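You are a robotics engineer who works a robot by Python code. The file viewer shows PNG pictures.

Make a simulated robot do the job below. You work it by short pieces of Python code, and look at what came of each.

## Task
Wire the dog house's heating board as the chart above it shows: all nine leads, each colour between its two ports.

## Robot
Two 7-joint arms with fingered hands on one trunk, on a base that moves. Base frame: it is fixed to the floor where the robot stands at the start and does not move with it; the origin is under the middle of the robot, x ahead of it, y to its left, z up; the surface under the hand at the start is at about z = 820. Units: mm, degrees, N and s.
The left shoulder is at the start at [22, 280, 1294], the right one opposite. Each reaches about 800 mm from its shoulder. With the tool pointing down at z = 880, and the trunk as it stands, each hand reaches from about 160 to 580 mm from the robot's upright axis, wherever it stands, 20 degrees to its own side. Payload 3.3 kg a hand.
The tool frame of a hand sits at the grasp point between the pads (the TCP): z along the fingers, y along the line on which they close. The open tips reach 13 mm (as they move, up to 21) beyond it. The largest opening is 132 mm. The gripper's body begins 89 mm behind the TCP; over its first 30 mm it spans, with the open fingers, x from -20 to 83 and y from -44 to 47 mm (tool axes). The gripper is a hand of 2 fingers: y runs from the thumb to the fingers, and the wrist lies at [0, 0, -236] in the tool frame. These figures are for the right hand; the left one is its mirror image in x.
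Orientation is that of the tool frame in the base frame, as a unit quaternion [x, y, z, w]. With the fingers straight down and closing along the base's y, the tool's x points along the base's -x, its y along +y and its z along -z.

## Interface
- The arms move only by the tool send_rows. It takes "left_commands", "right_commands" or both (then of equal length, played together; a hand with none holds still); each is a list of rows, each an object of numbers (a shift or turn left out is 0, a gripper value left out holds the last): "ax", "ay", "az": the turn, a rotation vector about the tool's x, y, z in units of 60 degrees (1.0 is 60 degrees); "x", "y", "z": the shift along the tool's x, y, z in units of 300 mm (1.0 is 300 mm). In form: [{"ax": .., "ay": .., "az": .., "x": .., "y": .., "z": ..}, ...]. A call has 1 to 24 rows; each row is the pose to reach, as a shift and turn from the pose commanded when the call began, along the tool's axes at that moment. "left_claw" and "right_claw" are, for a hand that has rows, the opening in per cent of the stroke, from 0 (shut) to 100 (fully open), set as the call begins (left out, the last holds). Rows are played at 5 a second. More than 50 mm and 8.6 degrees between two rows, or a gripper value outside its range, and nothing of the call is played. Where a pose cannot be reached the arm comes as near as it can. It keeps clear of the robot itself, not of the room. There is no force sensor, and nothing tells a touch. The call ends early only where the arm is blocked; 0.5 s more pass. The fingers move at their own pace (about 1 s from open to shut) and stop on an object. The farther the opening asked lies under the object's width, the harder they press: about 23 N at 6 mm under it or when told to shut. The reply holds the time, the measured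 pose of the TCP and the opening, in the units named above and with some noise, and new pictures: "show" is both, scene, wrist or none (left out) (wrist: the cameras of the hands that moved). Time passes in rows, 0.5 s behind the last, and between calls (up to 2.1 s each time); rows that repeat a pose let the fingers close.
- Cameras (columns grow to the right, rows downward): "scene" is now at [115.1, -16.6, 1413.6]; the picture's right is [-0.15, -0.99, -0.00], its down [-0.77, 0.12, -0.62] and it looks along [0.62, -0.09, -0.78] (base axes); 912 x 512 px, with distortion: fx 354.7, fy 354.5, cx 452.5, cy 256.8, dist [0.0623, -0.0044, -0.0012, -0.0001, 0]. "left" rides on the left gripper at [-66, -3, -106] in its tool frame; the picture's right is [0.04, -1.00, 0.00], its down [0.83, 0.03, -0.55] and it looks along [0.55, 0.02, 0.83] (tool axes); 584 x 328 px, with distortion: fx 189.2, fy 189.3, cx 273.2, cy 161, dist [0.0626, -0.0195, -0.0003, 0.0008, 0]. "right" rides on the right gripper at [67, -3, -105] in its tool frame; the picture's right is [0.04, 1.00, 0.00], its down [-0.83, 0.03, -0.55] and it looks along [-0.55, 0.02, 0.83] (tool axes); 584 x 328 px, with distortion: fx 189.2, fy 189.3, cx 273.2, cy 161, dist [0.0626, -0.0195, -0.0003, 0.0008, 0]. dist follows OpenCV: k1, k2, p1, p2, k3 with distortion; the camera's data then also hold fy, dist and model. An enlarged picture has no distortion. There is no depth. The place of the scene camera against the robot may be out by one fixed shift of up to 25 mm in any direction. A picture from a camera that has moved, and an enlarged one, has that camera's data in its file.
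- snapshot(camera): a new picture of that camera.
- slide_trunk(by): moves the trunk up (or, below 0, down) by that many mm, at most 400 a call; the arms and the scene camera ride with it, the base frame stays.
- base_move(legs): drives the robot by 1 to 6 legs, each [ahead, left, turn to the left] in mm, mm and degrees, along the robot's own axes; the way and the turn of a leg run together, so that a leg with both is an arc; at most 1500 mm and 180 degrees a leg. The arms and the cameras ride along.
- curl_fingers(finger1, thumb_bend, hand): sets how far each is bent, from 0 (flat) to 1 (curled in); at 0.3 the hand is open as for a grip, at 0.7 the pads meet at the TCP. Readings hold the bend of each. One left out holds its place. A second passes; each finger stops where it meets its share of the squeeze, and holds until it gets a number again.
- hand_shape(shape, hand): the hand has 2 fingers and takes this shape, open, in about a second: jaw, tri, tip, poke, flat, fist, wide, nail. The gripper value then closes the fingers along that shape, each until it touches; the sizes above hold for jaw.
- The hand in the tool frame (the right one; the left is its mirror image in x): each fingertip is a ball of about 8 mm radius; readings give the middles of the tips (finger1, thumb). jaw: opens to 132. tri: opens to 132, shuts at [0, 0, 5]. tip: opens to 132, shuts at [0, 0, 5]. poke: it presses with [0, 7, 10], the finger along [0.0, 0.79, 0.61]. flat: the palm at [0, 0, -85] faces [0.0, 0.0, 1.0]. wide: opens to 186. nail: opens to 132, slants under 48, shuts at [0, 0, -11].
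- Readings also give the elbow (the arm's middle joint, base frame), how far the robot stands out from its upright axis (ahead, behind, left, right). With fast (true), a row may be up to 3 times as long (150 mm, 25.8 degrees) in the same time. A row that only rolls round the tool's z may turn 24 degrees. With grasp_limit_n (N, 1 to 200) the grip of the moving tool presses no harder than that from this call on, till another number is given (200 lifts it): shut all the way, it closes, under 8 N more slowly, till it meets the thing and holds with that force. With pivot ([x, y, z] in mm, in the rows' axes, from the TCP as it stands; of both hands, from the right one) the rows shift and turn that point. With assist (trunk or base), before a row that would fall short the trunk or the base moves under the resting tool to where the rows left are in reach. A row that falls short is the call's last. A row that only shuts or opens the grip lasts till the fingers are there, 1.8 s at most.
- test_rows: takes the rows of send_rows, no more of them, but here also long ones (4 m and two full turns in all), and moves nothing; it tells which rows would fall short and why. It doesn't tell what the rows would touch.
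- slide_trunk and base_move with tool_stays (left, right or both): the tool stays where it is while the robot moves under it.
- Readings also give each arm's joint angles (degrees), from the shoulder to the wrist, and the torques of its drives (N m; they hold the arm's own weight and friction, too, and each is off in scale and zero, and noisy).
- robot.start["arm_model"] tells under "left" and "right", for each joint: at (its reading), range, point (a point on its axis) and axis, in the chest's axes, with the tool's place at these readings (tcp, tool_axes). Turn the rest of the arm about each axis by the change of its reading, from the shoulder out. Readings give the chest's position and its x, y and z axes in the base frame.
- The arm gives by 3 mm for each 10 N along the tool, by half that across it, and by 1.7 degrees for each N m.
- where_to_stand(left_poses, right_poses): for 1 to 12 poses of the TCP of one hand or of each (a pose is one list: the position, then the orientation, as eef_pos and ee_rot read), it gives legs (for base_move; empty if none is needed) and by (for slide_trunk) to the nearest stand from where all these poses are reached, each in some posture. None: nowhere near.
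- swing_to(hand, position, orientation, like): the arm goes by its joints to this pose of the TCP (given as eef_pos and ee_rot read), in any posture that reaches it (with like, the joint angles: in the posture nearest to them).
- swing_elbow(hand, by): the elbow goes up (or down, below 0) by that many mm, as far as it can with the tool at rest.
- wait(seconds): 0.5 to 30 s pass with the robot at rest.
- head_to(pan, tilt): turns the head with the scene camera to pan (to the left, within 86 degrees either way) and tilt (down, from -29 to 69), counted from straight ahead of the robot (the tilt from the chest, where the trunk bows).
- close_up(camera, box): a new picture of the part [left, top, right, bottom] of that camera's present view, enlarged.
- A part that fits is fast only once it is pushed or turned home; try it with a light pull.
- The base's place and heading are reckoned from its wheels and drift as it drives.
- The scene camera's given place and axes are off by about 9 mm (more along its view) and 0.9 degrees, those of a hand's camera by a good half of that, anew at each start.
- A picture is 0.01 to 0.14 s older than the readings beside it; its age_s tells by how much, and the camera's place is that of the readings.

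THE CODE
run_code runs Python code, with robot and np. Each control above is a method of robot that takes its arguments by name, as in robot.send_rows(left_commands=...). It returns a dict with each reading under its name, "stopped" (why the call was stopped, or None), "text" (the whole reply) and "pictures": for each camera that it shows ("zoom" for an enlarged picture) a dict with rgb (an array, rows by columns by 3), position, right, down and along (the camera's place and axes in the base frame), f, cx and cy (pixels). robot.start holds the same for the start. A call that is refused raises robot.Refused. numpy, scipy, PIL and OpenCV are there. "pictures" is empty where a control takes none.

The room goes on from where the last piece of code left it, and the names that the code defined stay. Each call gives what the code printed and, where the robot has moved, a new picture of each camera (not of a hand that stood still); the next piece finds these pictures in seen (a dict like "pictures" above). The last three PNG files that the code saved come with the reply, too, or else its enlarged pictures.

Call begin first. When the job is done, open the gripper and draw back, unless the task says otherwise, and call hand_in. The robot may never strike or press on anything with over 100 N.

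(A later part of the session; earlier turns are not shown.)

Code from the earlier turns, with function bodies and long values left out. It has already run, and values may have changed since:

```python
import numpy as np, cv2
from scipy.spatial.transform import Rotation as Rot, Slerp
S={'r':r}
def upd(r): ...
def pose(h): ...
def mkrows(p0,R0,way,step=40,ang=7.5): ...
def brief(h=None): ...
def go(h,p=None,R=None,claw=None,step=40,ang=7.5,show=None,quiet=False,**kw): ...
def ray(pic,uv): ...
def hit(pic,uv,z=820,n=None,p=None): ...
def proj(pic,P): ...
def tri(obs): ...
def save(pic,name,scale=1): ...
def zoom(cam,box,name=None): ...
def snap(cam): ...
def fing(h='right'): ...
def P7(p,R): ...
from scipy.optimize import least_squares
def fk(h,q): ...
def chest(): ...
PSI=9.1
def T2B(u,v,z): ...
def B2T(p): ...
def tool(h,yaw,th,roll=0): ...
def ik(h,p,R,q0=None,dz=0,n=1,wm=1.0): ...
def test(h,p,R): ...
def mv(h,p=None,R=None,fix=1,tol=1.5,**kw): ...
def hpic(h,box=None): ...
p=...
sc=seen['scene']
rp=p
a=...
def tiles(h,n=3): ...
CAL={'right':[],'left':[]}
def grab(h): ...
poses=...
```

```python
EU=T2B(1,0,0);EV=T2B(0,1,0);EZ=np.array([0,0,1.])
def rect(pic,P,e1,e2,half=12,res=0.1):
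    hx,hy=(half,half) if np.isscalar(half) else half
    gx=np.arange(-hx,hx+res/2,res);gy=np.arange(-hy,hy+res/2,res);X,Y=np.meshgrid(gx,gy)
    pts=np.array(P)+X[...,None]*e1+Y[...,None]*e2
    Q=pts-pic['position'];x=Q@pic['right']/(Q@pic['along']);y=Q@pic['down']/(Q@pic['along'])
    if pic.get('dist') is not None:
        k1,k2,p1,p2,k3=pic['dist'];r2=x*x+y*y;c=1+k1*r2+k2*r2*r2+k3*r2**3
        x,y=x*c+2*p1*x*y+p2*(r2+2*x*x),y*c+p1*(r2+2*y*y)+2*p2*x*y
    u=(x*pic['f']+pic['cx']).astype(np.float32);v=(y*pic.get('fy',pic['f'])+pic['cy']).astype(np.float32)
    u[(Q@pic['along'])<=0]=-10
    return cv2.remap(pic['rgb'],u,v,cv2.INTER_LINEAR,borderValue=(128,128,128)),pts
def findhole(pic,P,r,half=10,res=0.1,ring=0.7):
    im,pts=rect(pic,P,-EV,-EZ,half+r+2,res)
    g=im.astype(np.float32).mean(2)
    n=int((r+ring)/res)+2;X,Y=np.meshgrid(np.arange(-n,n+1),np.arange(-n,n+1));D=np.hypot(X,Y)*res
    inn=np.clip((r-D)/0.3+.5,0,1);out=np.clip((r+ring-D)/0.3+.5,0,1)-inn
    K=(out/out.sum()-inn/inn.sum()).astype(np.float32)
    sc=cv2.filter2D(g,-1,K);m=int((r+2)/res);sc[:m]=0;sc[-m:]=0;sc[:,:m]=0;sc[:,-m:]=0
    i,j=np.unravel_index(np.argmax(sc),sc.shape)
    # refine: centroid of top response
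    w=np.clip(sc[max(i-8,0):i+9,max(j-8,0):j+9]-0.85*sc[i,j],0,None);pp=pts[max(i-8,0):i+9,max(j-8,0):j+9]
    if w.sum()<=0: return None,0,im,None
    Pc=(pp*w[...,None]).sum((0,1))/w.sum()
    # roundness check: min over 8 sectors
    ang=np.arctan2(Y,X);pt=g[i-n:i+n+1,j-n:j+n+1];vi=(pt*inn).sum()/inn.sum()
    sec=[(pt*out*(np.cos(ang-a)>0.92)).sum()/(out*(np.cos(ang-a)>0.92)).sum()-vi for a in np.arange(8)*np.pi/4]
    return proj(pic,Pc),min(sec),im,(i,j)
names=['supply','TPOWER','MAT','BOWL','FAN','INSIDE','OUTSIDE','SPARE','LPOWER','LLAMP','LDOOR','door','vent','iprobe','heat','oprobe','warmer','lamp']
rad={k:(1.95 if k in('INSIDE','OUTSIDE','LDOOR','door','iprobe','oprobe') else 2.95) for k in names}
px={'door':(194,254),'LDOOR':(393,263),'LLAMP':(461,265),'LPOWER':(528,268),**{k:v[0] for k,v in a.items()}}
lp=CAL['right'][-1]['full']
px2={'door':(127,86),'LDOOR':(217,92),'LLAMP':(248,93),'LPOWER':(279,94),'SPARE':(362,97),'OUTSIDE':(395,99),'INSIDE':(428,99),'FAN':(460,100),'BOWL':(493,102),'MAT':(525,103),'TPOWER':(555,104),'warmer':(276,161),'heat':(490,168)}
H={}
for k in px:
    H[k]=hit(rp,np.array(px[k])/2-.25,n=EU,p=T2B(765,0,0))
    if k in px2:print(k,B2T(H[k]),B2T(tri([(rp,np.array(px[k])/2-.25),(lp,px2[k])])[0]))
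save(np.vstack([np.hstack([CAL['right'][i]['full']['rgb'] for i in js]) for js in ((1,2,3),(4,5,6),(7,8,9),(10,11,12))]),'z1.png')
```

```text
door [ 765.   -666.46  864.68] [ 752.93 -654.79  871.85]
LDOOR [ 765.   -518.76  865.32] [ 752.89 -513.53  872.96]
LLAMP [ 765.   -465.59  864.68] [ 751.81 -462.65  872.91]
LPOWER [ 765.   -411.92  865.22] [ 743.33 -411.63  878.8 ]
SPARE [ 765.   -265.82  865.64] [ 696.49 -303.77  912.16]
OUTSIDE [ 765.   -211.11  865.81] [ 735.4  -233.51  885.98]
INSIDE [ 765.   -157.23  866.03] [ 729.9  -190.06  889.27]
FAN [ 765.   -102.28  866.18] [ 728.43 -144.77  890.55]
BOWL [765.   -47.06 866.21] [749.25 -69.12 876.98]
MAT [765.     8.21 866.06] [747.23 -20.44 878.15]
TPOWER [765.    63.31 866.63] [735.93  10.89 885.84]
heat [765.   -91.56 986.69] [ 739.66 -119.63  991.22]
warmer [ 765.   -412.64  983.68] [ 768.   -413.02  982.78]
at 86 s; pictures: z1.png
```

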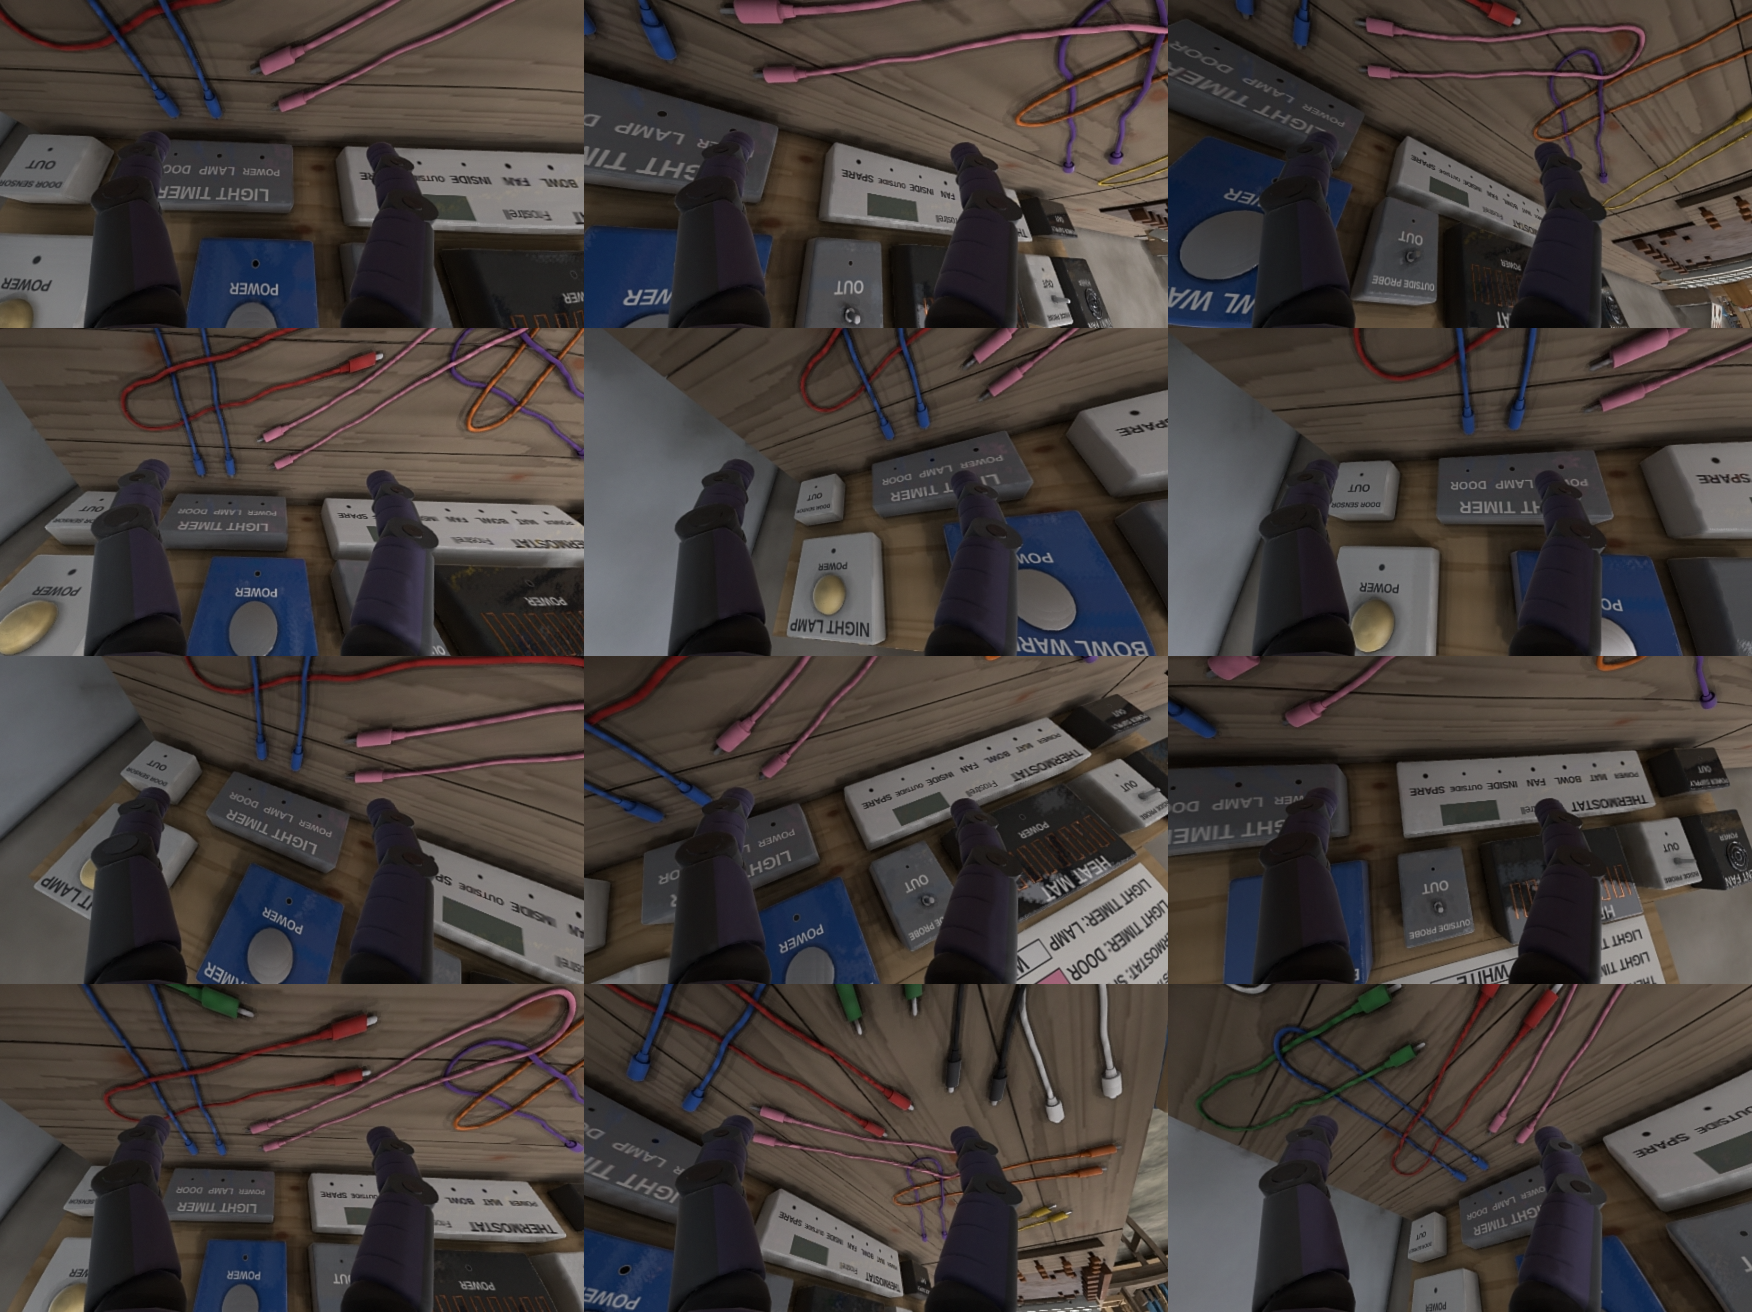

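```python
F=[c['full'] for c in CAL['right']]
off={1:(0,0),2:(584,0),3:(1168,0),4:(0,328),5:(584,328),6:(1168,328),7:(0,656),8:(584,656),9:(1168,656),10:(0,984),11:(584,984),12:(1168,984)}
seed={'SPARE':[(2,(859,156)),(9,(1426,774)),(10,(336,1179)),(5,(1135,412))],
'TPOWER':[(9,(1624,763)),(8,(1042,730)),(10,(529,1185))],
'LPOWER':[(1,(262,157)),(2,(718,107)),(6,(1557,466)),(10,(252,1176))],
'LLAMP':[(1,(218,155)),(2,(641,91)),(6,(1512,469)),(10,(223,1175))],
'LDOOR':[(1,(174,153)),(6,(1468,470)),(10,(194,1174)),(5,(902,463))],
'door':[(1,(48,146)),(5,(818,481)),(6,(1359,473)),(7,(161,750))],
'warmer':[(1,(256,263)),(4,(258,573)),(7,(293,901)),(8,(823,920))],
'lamp':[(1,(36,259)),(4,(72,573)),(5,(834,549)),(6,(1382,567))],
'oprobe':[(2,(848,263)),(3,(1413,215)),(8,(903,867)),(9,(1436,868))]}
for k,l in seed.items():
    P,e=tri([(F[i],np.array(uv)-off[i]) for i,uv in l]);H[k]=P;print(k,B2T(P),e)
for i,k in enumerate(['MAT','BOWL','FAN','INSIDE','OUTSIDE']):H[k]=H['TPOWER']+(H['SPARE']-H['TPOWER'])*(i+1)/6
H['heat']=tri([(rp,(505,218)),(F[8],(1023-584,812-656))])[0];print(B2T(H['heat']))
def inside(pic,P,m=12):
    if (P-pic['position'])@pic['along']<20:return False
    uv=proj(pic,P);h,w=pic['rgb'].shape[:2];return m<uv[0]<w-m and m<uv[1]<h-m
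def detect(cal,H,half=8,thr=12):
    obs=[];th=[]
    for i,c in enumerate(cal):
        for k,P in H.items():
            d=P-c['full']['position']
            if np.linalg.norm(d)>420 or d@EU/np.linalg.norm(d)<0.4:continue
            ts=[t for t in c['tiles'] if inside(t,P)]
            if not ts:continue
            uv,s,im,ij=findhole(ts[0],P,rad[k],half)
            if uv is None or s<thr:continue
            obs.append((i,k,np.array([(uv[0]-ts[0]['cx'])/ts[0]['f'],(uv[1]-ts[0]['cy'])/ts[0]['f']]),s))
            th.append(cv2.resize(np.ascontiguousarray(np.pad(im,((50,50),(50,50),(0,0)))[ij[0]:ij[0]+101,ij[1]:ij[1]+101]),(60,60)))
    return obs,th
obs,th=detect(CAL['right'],H);print(len(obs))
def sheet(th,n=18):
    th=th+[np.zeros_like(th[0])]*(-len(th)%n);return np.vstack([np.hstack(th[i:i+n]) for i in range(0,len(th),n)])
save(sheet(th),'z1.png')
def camM(pic):
    M=np.stack([pic['right'],pic['down'],pic['along']],1);U,_,Vt=np.linalg.svd(M);return U@Vt
def ba(cal,obs,H,x0=np.zeros(6),sp=0.4,sr=0.1):
    ks=sorted({o[1] for o in obs if sum(q[1]==o[1] for q in obs)>=2});ob=[o for o in obs if o[1] in ks];n=len(cal)
    Ms=[camM(c['full']) for c in cal];Ps=[c['full']['position'] for c in cal]
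    def f(x):
        dR=Rot.from_rotvec(np.radians(x[3:6])).as_matrix();pts=x[6:6+3*len(ks)].reshape(-1,3);pe=x[6+3*len(ks):].reshape(-1,6)
        Re=Rot.from_rotvec(np.radians(pe[:,3:])).as_matrix();res=[]
        for i,k,xy,s in ob:
            q=(Ms[i]@Re[i]@dR).T@(pts[ks.index(k)]-Ps[i]-pe[i,:3]-Ms[i]@x[:3]);res+=list((q[:2]/q[2]-xy)/0.0007)
        return np.r_[res,(pe[:,:3]/sp).ravel(),(pe[:,3:]/sr).ravel(),x[:3]/5,x[3:6]/0.7]
    s=least_squares(f,np.r_[x0,np.concatenate([H[k] for k in ks]),np.zeros(6*n)],loss='soft_l1')
    cov=np.linalg.inv(s.jac.T@s.jac)
    print('he',s.x[:6],'sd',np.sqrt(np.diag(cov))[:6],'rms',np.sqrt(np.mean(s.fun[:2*len(ob)]**2)),'med',np.median(abs(s.fun[:2*len(ob)])))
    print('pose errs',s.x[6+3*len(ks):].reshape(-1,6).std(0))
    return s.x[:6],{k:s.x[6+3*i:9+3*i] for i,k in enumerate(ks)},s
heR,H2,s=ba(CAL['right'],obs,H)
for k in names:
    if k in H2:print(k,B2T(H2[k]),sum(o[1]==k for o in obs))
```

```text
SPARE [ 770.8  -258.55  853.97] [4.8, 2.5, 6.0, 5.3]
TPOWER [824.05 179.71 827.05] [7.1, 1.4, 7.8]
LPOWER [ 747.87 -416.44  865.36] [9.0, 12.7, 8.7, 6.4]
LLAMP [ 746.05 -466.05  867.76] [6.3, 9.0, 7.7, 6.9]
LDOOR [ 754.83 -513.8   865.43] [3.6, 7.0, 6.9, 7.8]
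door [ 747.46 -654.2   869.35] [4.7, 5.3, 4.6, 5.6]
warmer [ 772.47 -403.93  985.04] [8.0, 7.9, 5.3, 20.6]
lamp [ 768.87 -620.05  981.48] [1.3, 1.9, 2.0, 0.5]
oprobe [ 765.71 -273.05  979.6 ] [4.4, 3.5, 2.4, 6.4]
[850.11  14.56 969.14]
43
he [ 2.59  2.09  0.82 -0.23 -0.02 -0.46] sd [0.48 0.83 0.68 0.11 0.12 0.1 ] rms 0.3008726206351395 med 0.18887826710790273
pose errs [0.3  0.19 0.23 0.12 0.06 0.03]
SPARE [ 766.84 -262.53  865.28] 6
LPOWER [ 768.37 -408.23  865.5 ] 2
LLAMP [ 770.34 -463.32  864.87] 4
LDOOR [ 771.39 -518.33  864.82] 8
door [ 773.75 -668.12  864.75] 4
oprobe [ 767.09 -268.56  984.94] 8
warmer [ 768.73 -408.22  985.01] 6
lamp [ 772.18 -617.87  984.81] 5
at 86 s; pictures: z1.png
```

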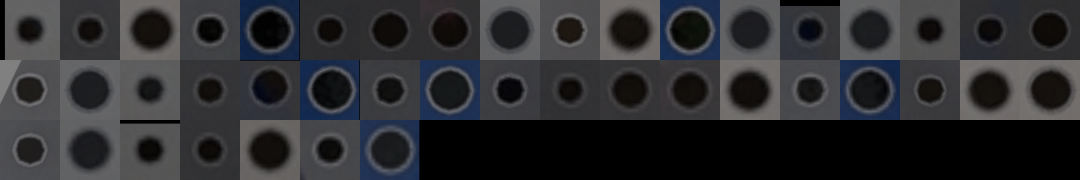

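```python
PSI=10.07;EU=T2B(1,0,0);EV=T2B(0,1,0)
H=dict(H2)
for i,k in enumerate(['OUTSIDE','INSIDE','FAN','BOWL','MAT','TPOWER']):H[k]=H['SPARE']+EV*55*(i+1)
H['heat']=hit(rp,(505,218),n=EU,p=H['SPARE'])
obs,th=detect(CAL['right'],H,half=7,thr=8);print(len(obs));save(sheet(th),'z1.png')
heR,H2,s=ba(CAL['right'],obs,H)
for k in names:
    if k in H2:print(k,B2T(H2[k]),sum(o[1]==k for o in obs))
H.update(H2)
HE={'right':heR,'left':np.zeros(6),'scene':np.zeros(6)}
def cor(pic,h):
    x=HE[h];M=camM(pic);q=dict(pic);q['position']=pic['position']+M@x[:3];M2=M@Rot.from_rotvec(np.radians(x[3:])).as_matrix()
    q['right'],q['down'],q['along']=M2.T;return q
# table height by photo-consistency
def tz(cal,h,cu,cv_,half=(30,30)):
    best=[]
    for z in np.arange(806,834,1.):
        ims=[]
        for c in cal:
            P=T2B(cu,cv_,z);ts=[cor(t,h) for t in c['tiles']];ts=[t for t in ts if inside(t,P,60)]
            f=cor(c['full'],h)
            if not inside(f,T2B(cu,cv_,820),40):continue
            uv=proj(f,T2B(cu,cv_,820))
            if uv[1]>115 and (70<uv[0]<190 or 325<uv[0]<455):continue
            g=rect(f,P,-EV,-EU,half,0.5)[0].astype(np.float32).mean(2);g=g-cv2.GaussianBlur(g,(0,0),8);ims.append((g/g.std()).ravel())
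        if len(ims)<3:return None
        C=np.corrcoef(ims);best.append((C[np.triu_indices(len(ims),1)].mean(),z,len(ims)))
    return max(best)
for cu,cv_ in [(700,-560),(690,-300),(690,-250),(640,-300),(700,-200),(600,-250)]:print(cu,cv_,tz(CAL['right'],'right',cu,cv_))
```

```text
93
he [ 2.51  2.38  0.65 -0.21 -0.02 -0.51] sd [0.4  0.64 0.58 0.08 0.1  0.09] rms 0.2070967085387093 med 0.1346672503042228
pose errs [0.31 0.29 0.34 0.09 0.06 0.03]
BOWL [760.67 -61.73 866.06] 2
FAN [ 762.04 -114.02  865.42] 5
INSIDE [ 762.12 -167.87  865.33] 7
OUTSIDE [ 762.23 -221.65  865.22] 10
SPARE [ 762.32 -275.5   865.2 ] 12
LPOWER [ 762.26 -421.37  865.21] 10
LLAMP [ 762.27 -476.3   865.17] 12
LDOOR [ 762.34 -531.27  865.12] 10
door [ 762.99 -681.68  864.71] 4
heat [ 762.17 -101.7   985.2 ] 4
oprobe [ 762.41 -281.46  985.08] 7
warmer [ 762.26 -421.33  985.12] 8
lamp [ 762.43 -631.42  985.13] 2
700 -560 (np.float64(0.5906379194740684), np.float64(827.0), 6)
690 -300 (np.float64(0.514508603008297), np.float64(820.0), 10)
690 -250 (np.float64(0.5469859224654107), np.float64(817.0), 9)
640 -300 (np.float64(0.7822375780432991), np.float64(823.0), 8)
700 -200 (np.float64(0.5121658217052742), np.float64(817.0), 8)
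600 -250 (np.float64(0.8115443199133278), np.float64(824.0), 4)
at 86 s; pictures: z1.png
```

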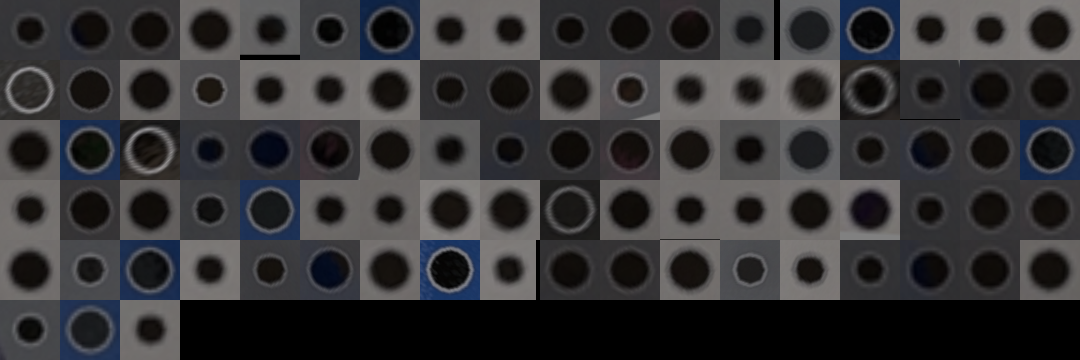

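```python
def torow(p0,R0,p,R):
    s=R0.inv().apply(np.array(p)-p0)/300; v=np.degrees((R0.inv()*R).as_rotvec())/60
    return dict(x=float(s[0]),y=float(s[1]),z=float(s[2]),ax=float(v[0]),ay=float(v[1]),az=float(v[2]))
def tpath(h,way):
    p0,R0=pose(h);t=robot.test_rows(**{h+'_commands':[torow(p0,R0,p,R) for p,R in way]})
    return ('every row is in reach' in t['text']),t['text']
def interp(p0,R0,way,step,ang):
    out=[];pp,RR=p0,R0
    for p,R in way:
        p=np.array(p,float);rv=(RR.inv()*R).as_rotvec();n=max(1,int(np.ceil(max(np.linalg.norm(p-pp)/step,np.degrees(np.linalg.norm(rv))/ang))))
        out+=[(pp+(p-pp)*i/n,RR*Rot.from_rotvec(rv*i/n)) for i in range(1,n+1)];pp,RR=p,R
    return out
def path(h,way,step=35,ang=7,claw=None,check=True,fix=1,tol=1.5,**kw):
    if check:
        ok,t=tpath(h,way)
        if not ok: print('NOT IN REACH:',t);raise RuntimeError('reach')
    seq=interp(*pose(h),way,step,ang)
    for i in range(0,len(seq),24):
        p0,R0=pose(h);a={h+'_commands':[torow(p0,R0,p,R) for p,R in seq[i:i+24]]}
        if claw is not None and i==0:a[h+'_claw']=claw
        r=upd(robot.send_rows(**a,**kw))
        pe,Re=pose(h);p,R=seq[i:i+24][-1]
        if r['stopped'] or np.linalg.norm(pe-p)>12 or np.degrees((Re.inv()*R).magnitude())>4:
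            print(r['text']);raise RuntimeError('stopped')
    for i in range(fix):
        pe,Re=pose(h)
        if np.linalg.norm(pe-p)>tol or np.degrees((Re.inv()*R).magnitude())>0.7: r=go(h,p,R,quiet=True)
    return r
path('right',[(T2B(480,-450,1000),tool('right',PSI,75))])
print(B2T(pose('left')[0]))
path('left',[(T2B(520,150,1020),tool('left',PSI-120,88)),(T2B(540,150,1000),tool('left',PSI-50,80)),(T2B(600,130,980),tool('left',PSI,60))])
brief('left')
```

```text
[ 475.37  167.26 1050.3 ]
NOT IN REACH: left hand would fall short: row 3 (row 3: joint 3, 7 at its end (1 is at the shoulder); short by 20.0 mm and 91.0 degrees; another posture of the arm reaches the last pose; with assist the robot looks for a place from which the rows are in reach)
left fingertips at the last pose, as now bent (base frame): [[582.0, 162.0, 975.0], [556.0, 308.0, 975.0]]
Traceback (most recent call last):
  File "code22", line 32, in <module>
    path('left',[(T2B(520,150,1020),tool('left',PSI-120,88)),(T2B(540,150,1000),tool('left',PSI-50,80)),(T2B(600,130,980),tool('left',PSI,60))])
    ~~~~^^^^^^^^^^^^^^^^^^^^^^^^^^^^^^^^^^^^^^^^^^^^^^^^^^^^^^^^^^^^^^^^^^^^^^^^^^^^^^^^^^^^^^^^^^^^^^^^^^^^^^^^^^^^^^^^^^^^^^^^^^^^^^^^^^^^^^^^
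  File "code22", line 17, in path
    if not ok: print('NOT IN REACH:',t);raise RuntimeError('reach')
                                        ^^^^^^^^^^^^^^^^^^^^^^^^^^^
RuntimeError: reach
at 88 s; pictures: scene, right
```

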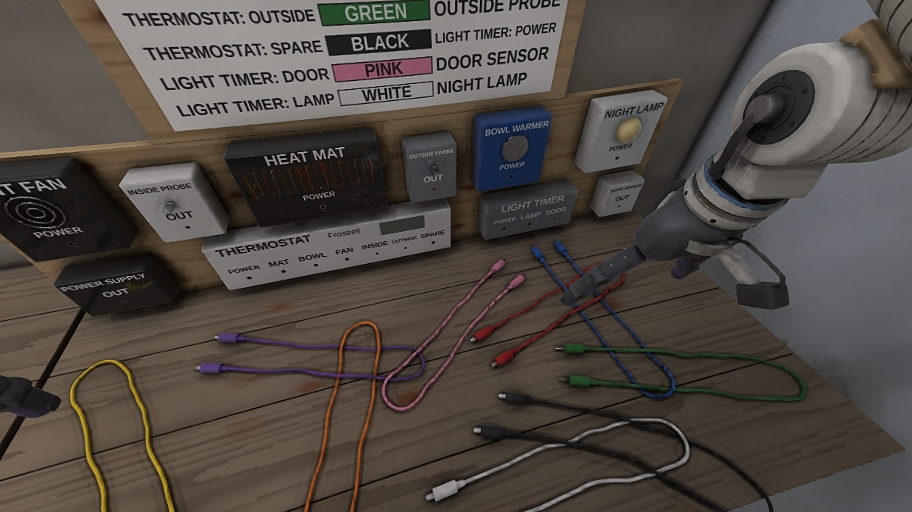

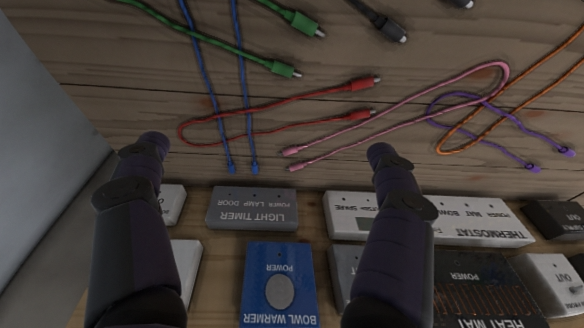

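```python
def torows(p0,R0,seq):
    rows=[];prev=np.zeros(3)
    for p,R in seq:
        s=R0.inv().apply(np.array(p)-p0)/300; v=np.degrees((R0.inv()*R).as_rotvec());n=np.linalg.norm(v)
        if n>1e-6:
            v2=v-v/n*360
            if np.linalg.norm(v2-prev)<np.linalg.norm(v-prev):v=v2
        prev=v;v=v/60
        rows.append(dict(x=float(s[0]),y=float(s[1]),z=float(s[2]),ax=float(v[0]),ay=float(v[1]),az=float(v[2])))
    return rows
def tpath(h,way):
    p0,R0=pose(h);st,an=60,15
    while True:
        seq=interp(p0,R0,way,st,an)
        if len(seq)<=24:break
        st*=1.3;an*=1.3
    t=robot.test_rows(**{h+'_commands':torows(p0,R0,seq)})
    return ('every row is in reach' in t['text']),t['text']
def path(h,way,step=35,ang=7,claw=None,check=True,fix=1,tol=1.5,**kw):
    if check:
        ok,t=tpath(h,way)
        if not ok: print('NOT IN REACH:',t);raise RuntimeError('reach')
    seq=interp(*pose(h),way,step,ang)
    for i in range(0,len(seq),24):
        p0,R0=pose(h);a={h+'_commands':torows(p0,R0,seq[i:i+24])}
        if claw is not None and i==0:a[h+'_claw']=claw
        r=upd(robot.send_rows(**a,**kw))
        pe,Re=pose(h);p,R=seq[i:i+24][-1]
        if r['stopped'] or np.linalg.norm(pe-p)>12 or np.degrees((Re.inv()*R).magnitude())>4:
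            print(r['text']);raise RuntimeError('stopped')
    for i in range(fix):
        pe,Re=pose(h)
        if np.linalg.norm(pe-p)>tol or np.degrees((Re.inv()*R).magnitude())>0.7: r=go(h,p,R,quiet=True)
    return r
path('left',[(T2B(520,150,1020),tool('left',PSI-120,88)),(T2B(540,150,1000),tool('left',PSI-50,80)),(T2B(600,130,980),tool('left',PSI,60))])
brief('left')
poses=[(620,130,980,0,60,0),(660,130,920,0,60,0),(660,50,920,-25,60,0),(640,60,1000,-35,75,0),(620,130,1000,0,85,0),(620,240,980,25,65,0),(660,260,930,10,55,0),(640,180,950,0,60,22),(640,50,950,0,60,-25),(650,0,940,-10,45,-10),(540,110,940,0,70,0),(540,110,940,-45,80,0),(540,130,960,45,80,0),(600,150,1030,0,50,0)]
for (u,v,z,yaw,th,ro) in poses:
    try:
        path('left',[(T2B(u,v,z),tool('left',PSI+yaw,th,ro))],fix=0)
    except RuntimeError as e:
        if str(e)=='stopped':raise
        continue
    grab('left');print((u,v,z,yaw,th,ro),S['r']['left_joint angles'],S['r']['left_elbow'])
save(CAL['left'][0]['full'],'z1.png',2)
```

```text
left pos [569.0, 233.4, 979.9] rot [0.962, 0.083, 0.259, -0.024] w 131.8 J [120.1, 39.8, -113.2, 122.9, -70.5, -14.1, 81.8] elb [329.5, 381.1, 1294.7]
t 95.3 stopped None chest [170.1, -98.5, 1190.5] xyh [160.9, -103.0, 8.9]
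(620, 130, 980, 0, 60, 0) [119.3, 38.4, -114.6, 117.3, -67.9, -13.2, 78.1] [332.6, 373.6, 1297.0]
(660, 130, 920, 0, 60, 0) [108.5, 36.0, -117.0, 104.6, -59.0, -19.0, 66.8] [360.0, 367.2, 1255.1]
(660, 50, 920, -25, 60, 0) [107.6, 32.2, -116.4, 102.0, -48.3, -11.6, 44.0] [372.1, 353.8, 1250.6]
(640, 60, 1000, -35, 75, 0) [121.0, 24.5, -116.2, 89.1, -63.3, 19.0, 33.0] [365.1, 317.1, 1319.3]
(620, 130, 1000, 0, 85, 0) [122.1, 24.1, -119.3, 81.9, -74.9, 25.2, 56.2] [367.8, 313.3, 1319.2]
(620, 240, 980, 25, 65, 0) [124.6, 43.5, -123.3, 107.3, -72.5, -5.3, 85.6] [308.6, 392.9, 1305.3]
(660, 260, 930, 10, 55, 0) [113.3, 53.5, -123.4, 106.5, -54.3, -22.9, 59.5] [288.6, 426.9, 1253.0]
(640, 180, 950, 0, 60, 22) [116.1, 23.6, -124.8, 109.0, -76.2, -19.6, 77.9] [376.9, 316.3, 1294.0]
(640, 50, 950, 0, 60, -25) [106.7, 45.0, -111.2, 112.2, -43.0, -13.5, 71.6] [327.8, 398.2, 1242.6]
(650, 0, 940, -10, 45, -10) [104.7, 28.3, -115.6, 115.9, -45.7, -39.6, 72.5] [381.5, 336.2, 1246.5]
(540, 110, 940, 0, 70, 0) [118.5, 35.7, -116.3, 127.9, -69.1, -8.8, 90.2] [343.2, 365.6, 1295.7]
(540, 110, 940, -45, 80, 0) [118.3, 39.0, -117.3, 114.7, -63.7, 9.7, 31.1] [334.4, 380.4, 1289.1]
(540, 130, 960, 45, 80, 0) [124.0, 28.0, -119.9, 112.9, -72.8, 12.8, 126.0] [354.1, 330.7, 1323.6]
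(600, 150, 1030, 0, 50, 0) [132.8, 43.4, -121.3, 132.9, -67.0, -19.7, 86.0] [290.3, 390.2, 1332.0]
at 123 s; pictures: scene, left, z1.png
```

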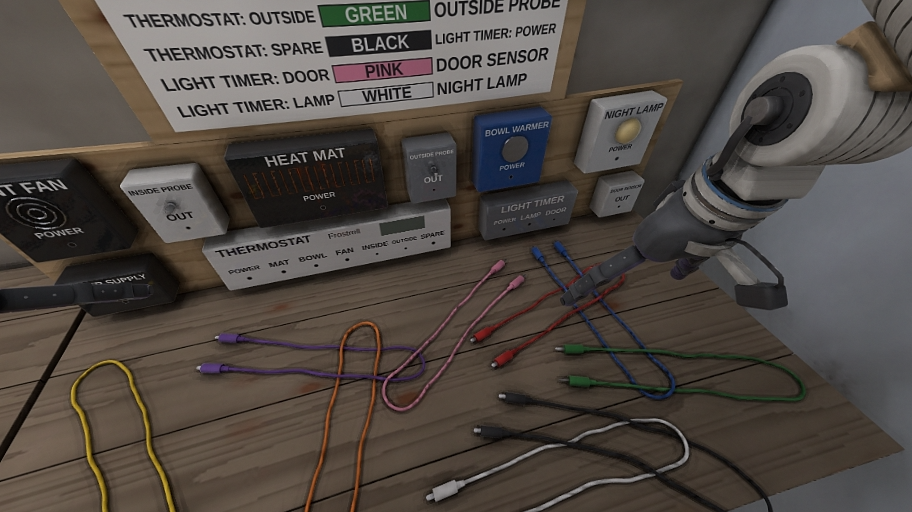

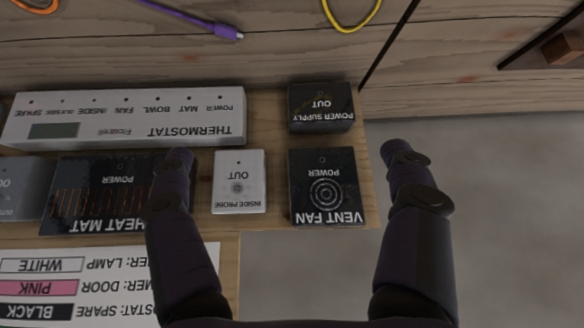

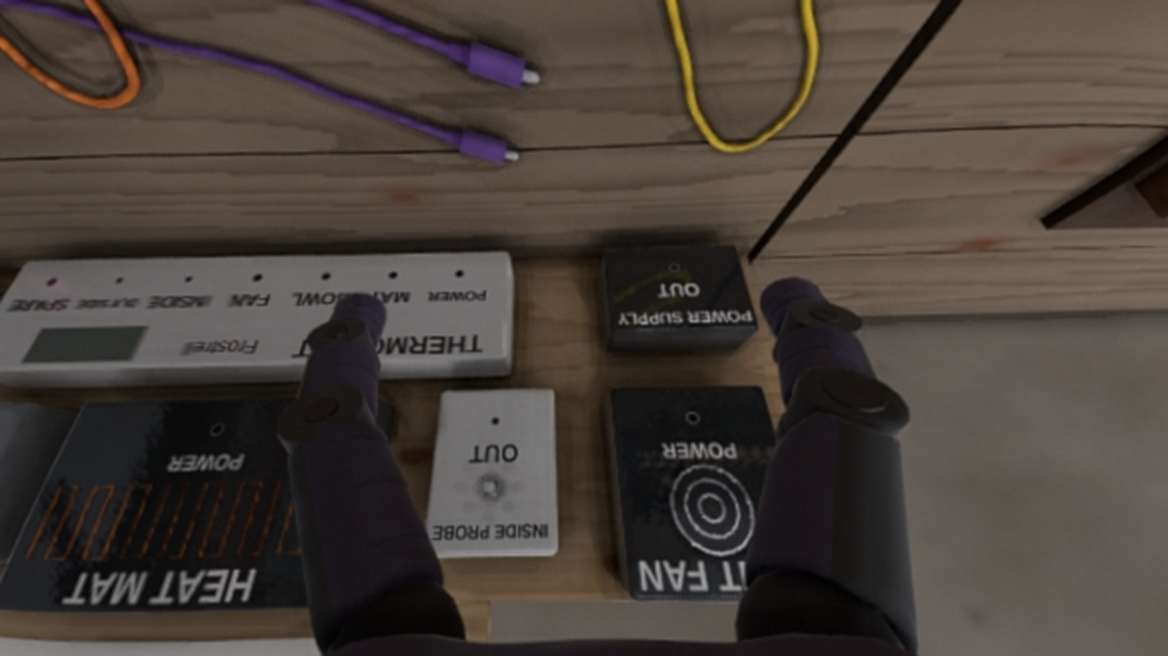

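```python
f0=CAL['left'][0]['full'];HL=dict(H)
for i,k in enumerate(['OUTSIDE','INSIDE','FAN','BOWL','MAT','TPOWER']):HL[k]=H['SPARE']+EV*53.8*(i+1)
d=HL['TPOWER']-hit(f0,(459/2,273/2),n=EU,p=H['SPARE']);print(d)
for k,uv in dict(supply=(674,267),iprobe=(495,421),vent=(692,417)).items():HL[k]=hit(f0,np.array(uv)/2,n=EU,p=H['SPARE'])+d*.7;print(k,B2T(HL[k]))
obsL,th=detect(CAL['left'],HL,half=11,thr=8);print(len(obsL));save(sheet(th),'z1.png')
heL,H3,s=ba(CAL['left'],obsL,HL)
for k in names:
    if k in H3:print(k,B2T(H3[k]),sum(o[1]==k for o in obsL))
```

```text
[  1.98 -11.13  -0.66]
supply [762.32 222.12 865.94]
iprobe [762.32  84.99 983.82]
vent [762.32 213.95 983.66]
60
he [-9.23 -2.53 -4.75 -0.53  0.26 -0.1 ] sd [0.43 0.7  0.57 0.09 0.1  0.1 ] rms 0.3546280505864286 med 0.19686401647032012
pose errs [0.18 0.32 0.29 0.07 0.05 0.05]
supply [762.57 223.39 865.19] 12
TPOWER [762.91  48.96 864.56] 11
MAT [763.07  -4.92 864.3 ] 8
BOWL [762.35 -58.51 864.63] 4
vent [762.52 215.55 984.77] 10
iprobe [762.89  83.5  984.24] 13
at 123 s; pictures: z1.png
```

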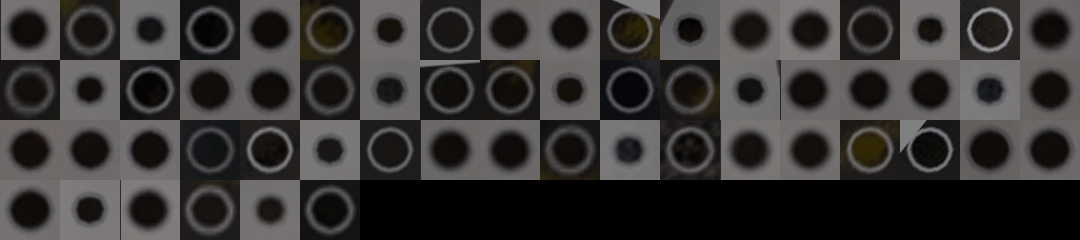

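```python
HE['left']=heL;HL.update(H3)
calc=[dict(full=cor(c['full'],'left'),tiles=[cor(t,'left') for t in c['tiles']]) for c in CAL['left']]
obsL,th=detect(calc,HL,half=4,thr=8);print(len(obsL))
heL,H3,s=ba(CAL['left'],obsL,HL,heL);HE['left']=heL
for k in names:
    if k in H3:print(k,B2T(H3[k]),sum(o[1]==k for o in obsL))
HT={}
for k in names:
    src=H3 if k in('supply','TPOWER','MAT','BOWL','vent','iprobe') else H2
    HT[k]=np.array([762.4,B2T(src[k])[1],865.0 if names.index(k)<12 else 985.0])
H={k:T2B(*v) for k,v in HT.items()}
path('left',[(T2B(470,260,1020),tool('left',PSI,75))])
sc=seen['scene']
pk={'supply':(126,301),'TPOWER':(250,278),'SPARE':(433,243),'heat':(323,208),'warmer':(511,178),'vent':(71,245),'lamp':(618,158),'door':(617,206)}
for k,v in pk.items():print(k,proj(sc,H[k]),v)
```

```text
94
he [-9.11 -2.55 -5.04 -0.56  0.26 -0.13] sd [0.39 0.6  0.53 0.08 0.1  0.09] rms 0.45617165534673293 med 0.15433552281083182
pose errs [0.2  0.4  0.3  0.06 0.05 0.05]
supply [762.62 223.52 865.23] 13
TPOWER [762.93  49.06 864.71] 13
MAT [763.08  -4.8  864.49] 12
BOWL [763.06 -58.59 864.41] 10
FAN [ 763.2  -112.44  864.28] 7
INSIDE [ 763.41 -166.39  863.91] 5
OUTSIDE [ 761.85 -218.61  864.62] 2
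vent [762.51 215.75 984.92] 10
iprobe [762.82  83.63 984.49] 13
heat [ 763.23 -100.99  983.91] 8
supply [136.49 293.57] (126, 301)
TPOWER [258.4  271.21] (250, 278)
SPARE [440.86 237.11] (433, 243)
heat [332.73 200.68] (323, 208)
warmer [519.42 171.07] (511, 178)
vent [ 85.22 236.32] (71, 245)
lamp [625.35 153.07] (618, 158)
door [626.11 201.53] (617, 206)
at 125 s; pictures: scene, left
```

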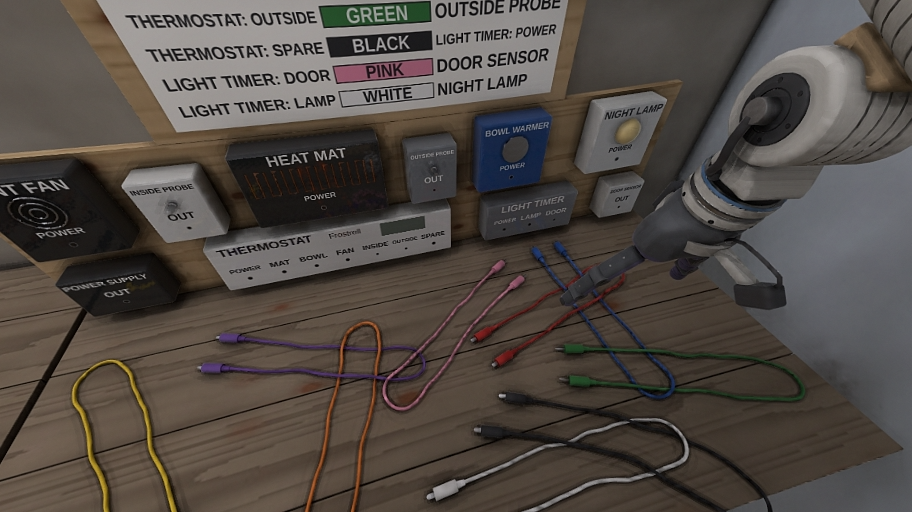

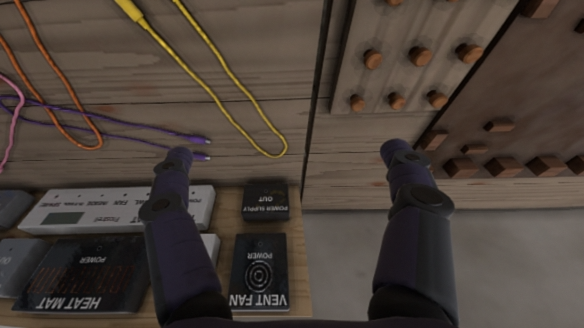

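```python
for i,k in enumerate(['OUTSIDE','INSIDE','FAN','BOWL','MAT','TPOWER']):HT[k][1]=-275.5+53.83*(i+1)
for k in ('supply','vent','iprobe'):HT[k][1]-=1.5
H={k:T2B(*v) for k,v in HT.items()}
SS=np.zeros(3)
def cor(pic,h,x=None,ss=None):
    x=HE[h] if x is None else x;M=camM(pic);q=dict(pic);q['position']=pic['position']+M@x[:3];M2=M@Rot.from_rotvec(np.radians(x[3:6])).as_matrix()
    if h=='scene':q['position']=q['position']+(SS if ss is None else ss)
    q['right'],q['down'],q['along']=M2.T;return q
s=least_squares(lambda x:np.r_[np.concatenate([proj(cor(sc,'scene',x),H[k])-v for k,v in pk.items()]),x[:3]/30],np.zeros(6));HE['scene']=s.x;print(s.x)
so=[]
for pa,ti in [(10,35),(-30,40),(20,60),(-5,58)]:
    upd(robot.head_to(pan=pa,tilt=ti));upd(robot.wait(seconds=0.5));f=hpic('scene');fc=cor(f,'scene')
    for k in names:
        if not inside(fc,H[k],30):continue
        uv=proj(fc,H[k]);z=hpic('scene',[uv[0]-30,uv[1]-17,uv[0]+30,uv[1]+17])
        u2,sc_,im,ij=findhole(cor(z,'scene'),H[k],rad[k],14)
        if u2 is not None and sc_>8:so.append((z,k,u2))
print(len(so))
def f(x):return np.r_[np.concatenate([(proj(cor(z,'scene',x[:6],x[6:]),H[k])-uv)/z['f']/0.0005 for z,k,uv in so]),x[:3]/7,x[6:]/15]
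s=least_squares(f,np.r_[HE['scene'],0,0,0],loss='cauchy');print(s.x,np.median(abs(s.fun)),np.sort(abs(s.fun))[-12:]);HE['scene']=s.x[:6];SS=s.x[6:]
def topview(pic,z=823,u=(260,800),v=(-760,340),res=1.0):
    im,pts=rect(pic,T2B(np.mean(u),np.mean(v),z),-EV,-EU,((v[1]-v[0])/2,(u[1]-u[0])/2),res);im=np.ascontiguousarray(im)
    for vv in range(int(np.ceil(v[0]/100))*100,v[1],100):
        x=int((v[1]-vv)/res);cv2.line(im,(x,0),(x,8),(0,255,255),1);cv2.putText(im,str(vv),(x-15,22),0,0.45,(0,255,255),1)
    for uu in range(int(np.ceil(u[0]/100))*100,u[1],100):
        y=int((u[1]-uu)/res);cv2.line(im,(0,y),(8,y),(0,255,255),1);cv2.putText(im,str(uu),(10,y+4),0,0.45,(0,255,255),1)
    return im
save(topview(cor(hpic('scene'),'scene')),'z1.png')
```

```text
[  8.6  -20.5    0.35  -0.86   0.54  -0.01]
53
[  2.59   0.88   3.5    0.55   0.07   0.28   2.62 -11.22   4.21] 0.34130877685046423 [0.83 0.83 0.88 0.88 0.89 0.93 1.09 1.18 1.31 1.65 2.46 2.72]
at 133 s; pictures: scene, z1.png
```

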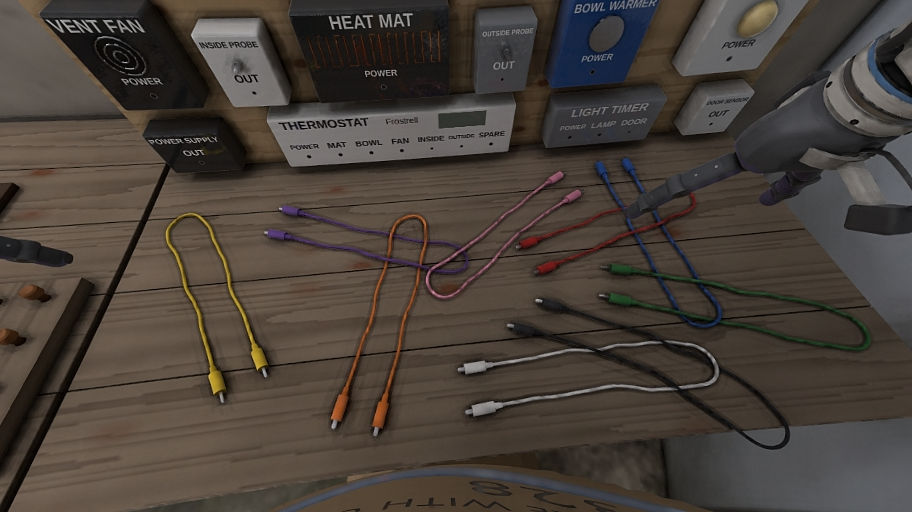

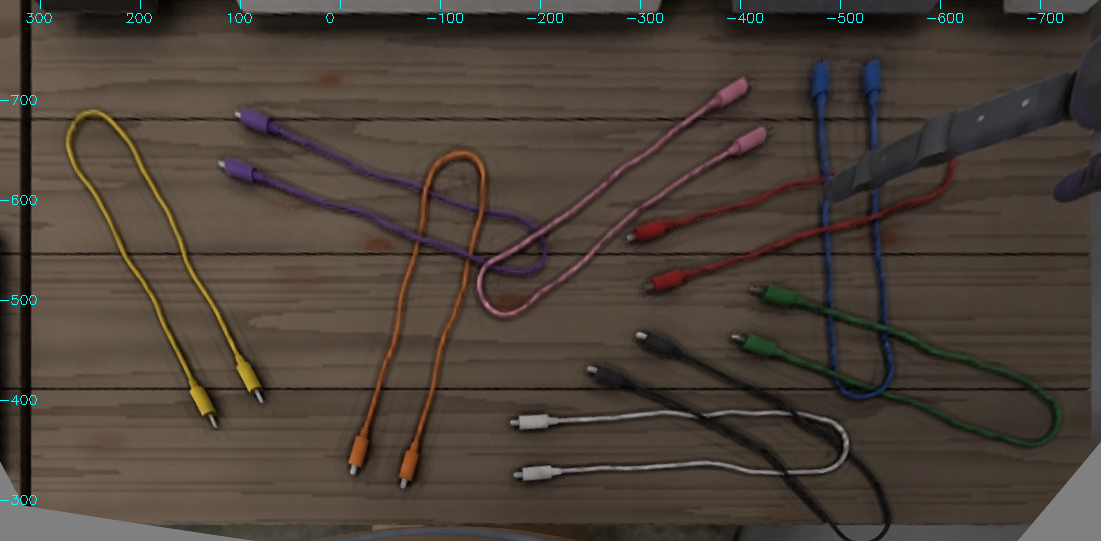

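```python
path('right',[(T2B(420,-540,1080),tool('right',PSI,80))])
zoom('scene',[360,200,520,305],'z1.png');zoom('scene',[580,180,760,340],'z2.png');zoom('scene',[560,310,760,420],'z3.png');
```

```text
NOT IN REACH: right hand would fall short: row 3 (row 3: joint 1, 5 at its end (1 is at the shoulder); short by 18.0 mm and 1.0 degrees; another posture of the arm reaches the last pose; with assist the robot looks for a place from which the rows are in reach)
right fingertips at the last pose, as now bent (base frame): [[496.0, -384.0, 1074.0], [522.0, -531.0, 1075.0]]
Traceback (most recent call last):
  File "code27", line 2, in <module>
    path('right',[(T2B(420,-540,1080),tool('right',PSI,80))])
    ~~~~^^^^^^^^^^^^^^^^^^^^^^^^^^^^^^^^^^^^^^^^^^^^^^^^^^^^^
  File "code23", line 23, in path
    if not ok: print('NOT IN REACH:',t);raise RuntimeError('reach')
                                        ^^^^^^^^^^^^^^^^^^^^^^^^^^^
RuntimeError: reach
at 133 s; pictures: scene
```

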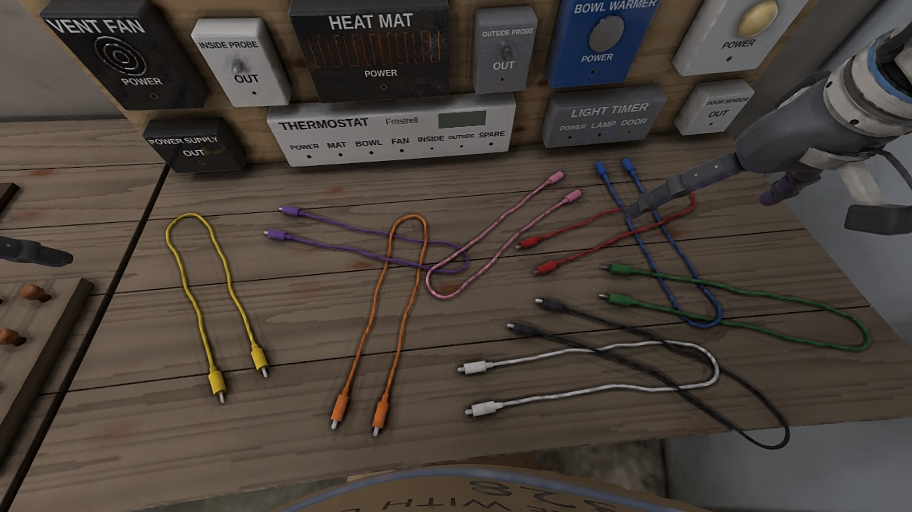

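```python
path('right',[(T2B(480,-540,1050),tool('right',PSI,70))],claw=50)
zoom('scene',[360,200,520,305],'z1.png');zoom('scene',[580,180,760,340],'z2.png');zoom('scene',[560,310,760,420],'z3.png');
```

```text
at 134 s; pictures: scene, right, z1.png, z2.png, z3.png
```

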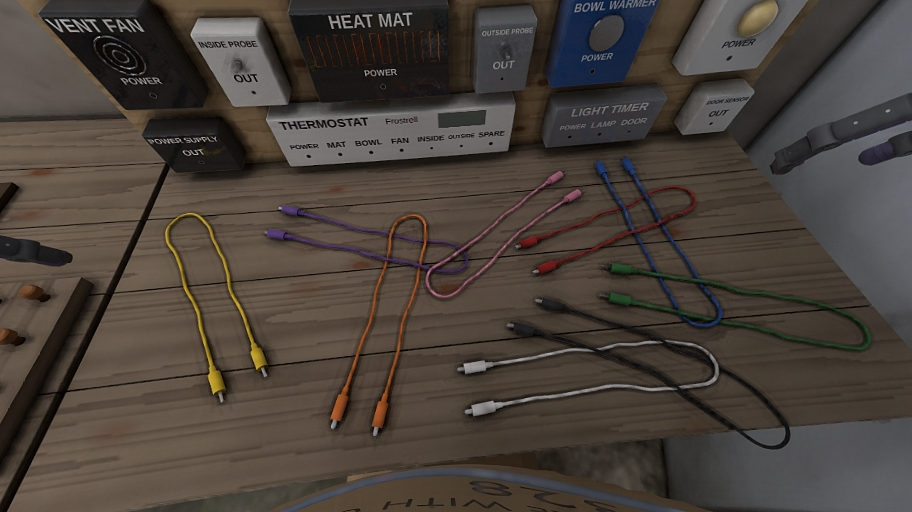

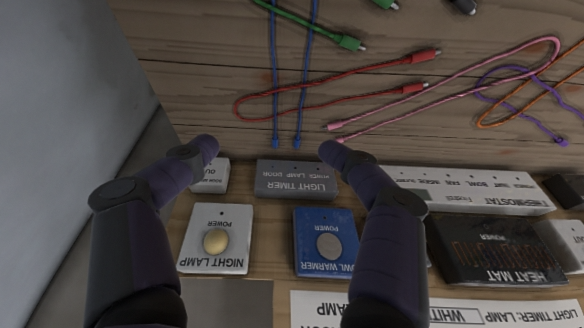

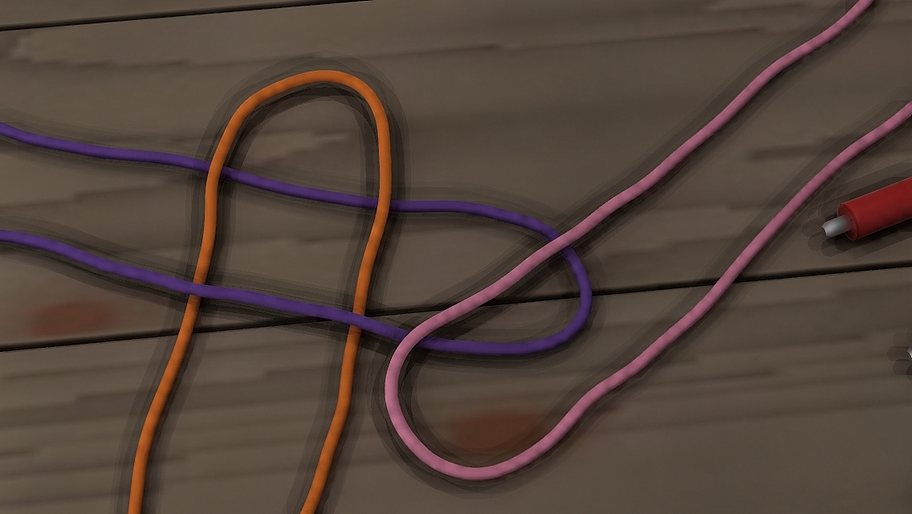

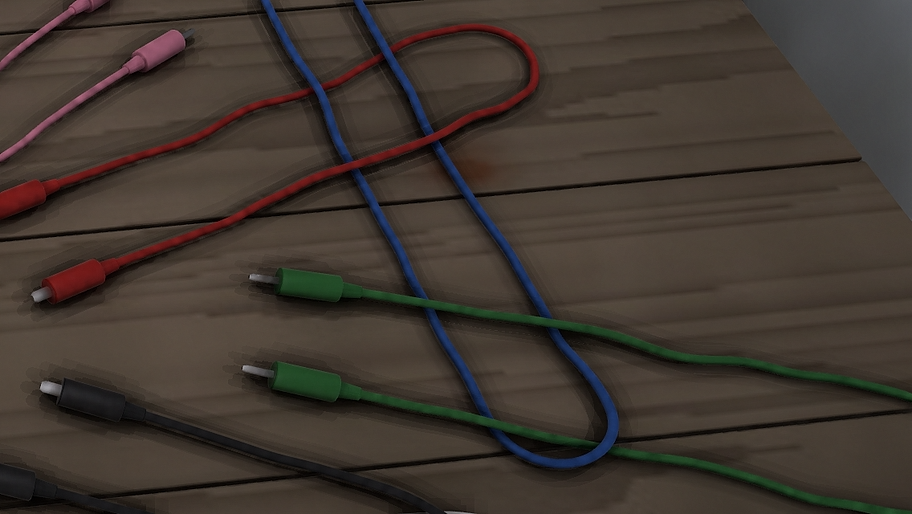

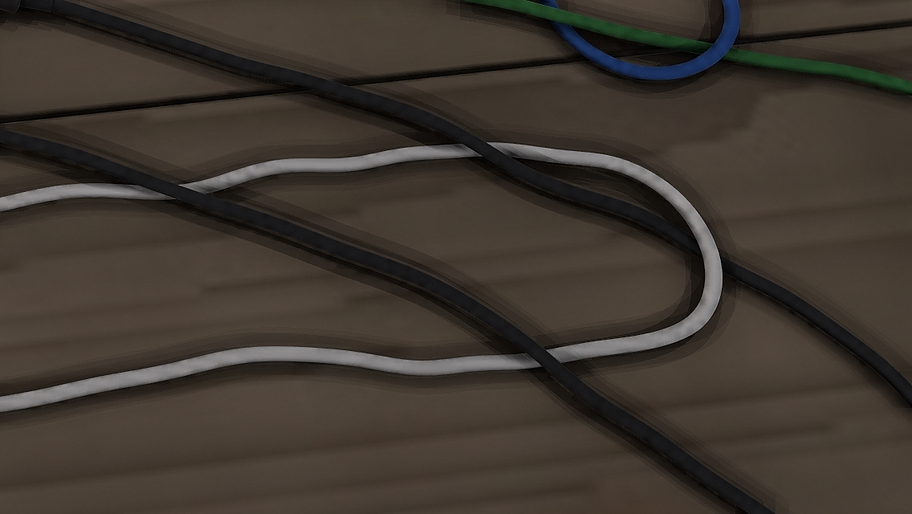

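```python
path('right',[(T2B(500,-400,900),tool('right',PSI+90,65))],claw=50)
upd(robot.wait(seconds=0.5))
def zoomat(h,P,w=None,mm=70):
    f=cor(hpic(h),h);uv=proj(f,P);d=np.linalg.norm(P-f['position'])
    W,Hh=(912,512) if h=='scene' else (584,328)
    if w is None:w=max(mm/d*f['f']*1.8,W/6)
    w=min(w,W);hh=w*Hh/W;x=np.clip(uv[0]-w/2,0,W-w);y=np.clip(uv[1]-hh/2,0,Hh-hh)
    return cor(hpic(h,[x,y,x+w,y+hh]),h)
ims=[]
for (u,v) in [(568,-310),(520,-326),(505,-435),(455,-418)]:
    row=[]
    for h in ('scene','right'):
        z=zoomat(h,T2B(u,v,828));row.append(rect(z,T2B(u,v,828),-EV,-EU,(45,20),0.15)[0])
    ims.append(np.hstack(row))
save(np.vstack(ims),'z1.png')
```

```text
at 139 s; pictures: scene, right, z1.png
```

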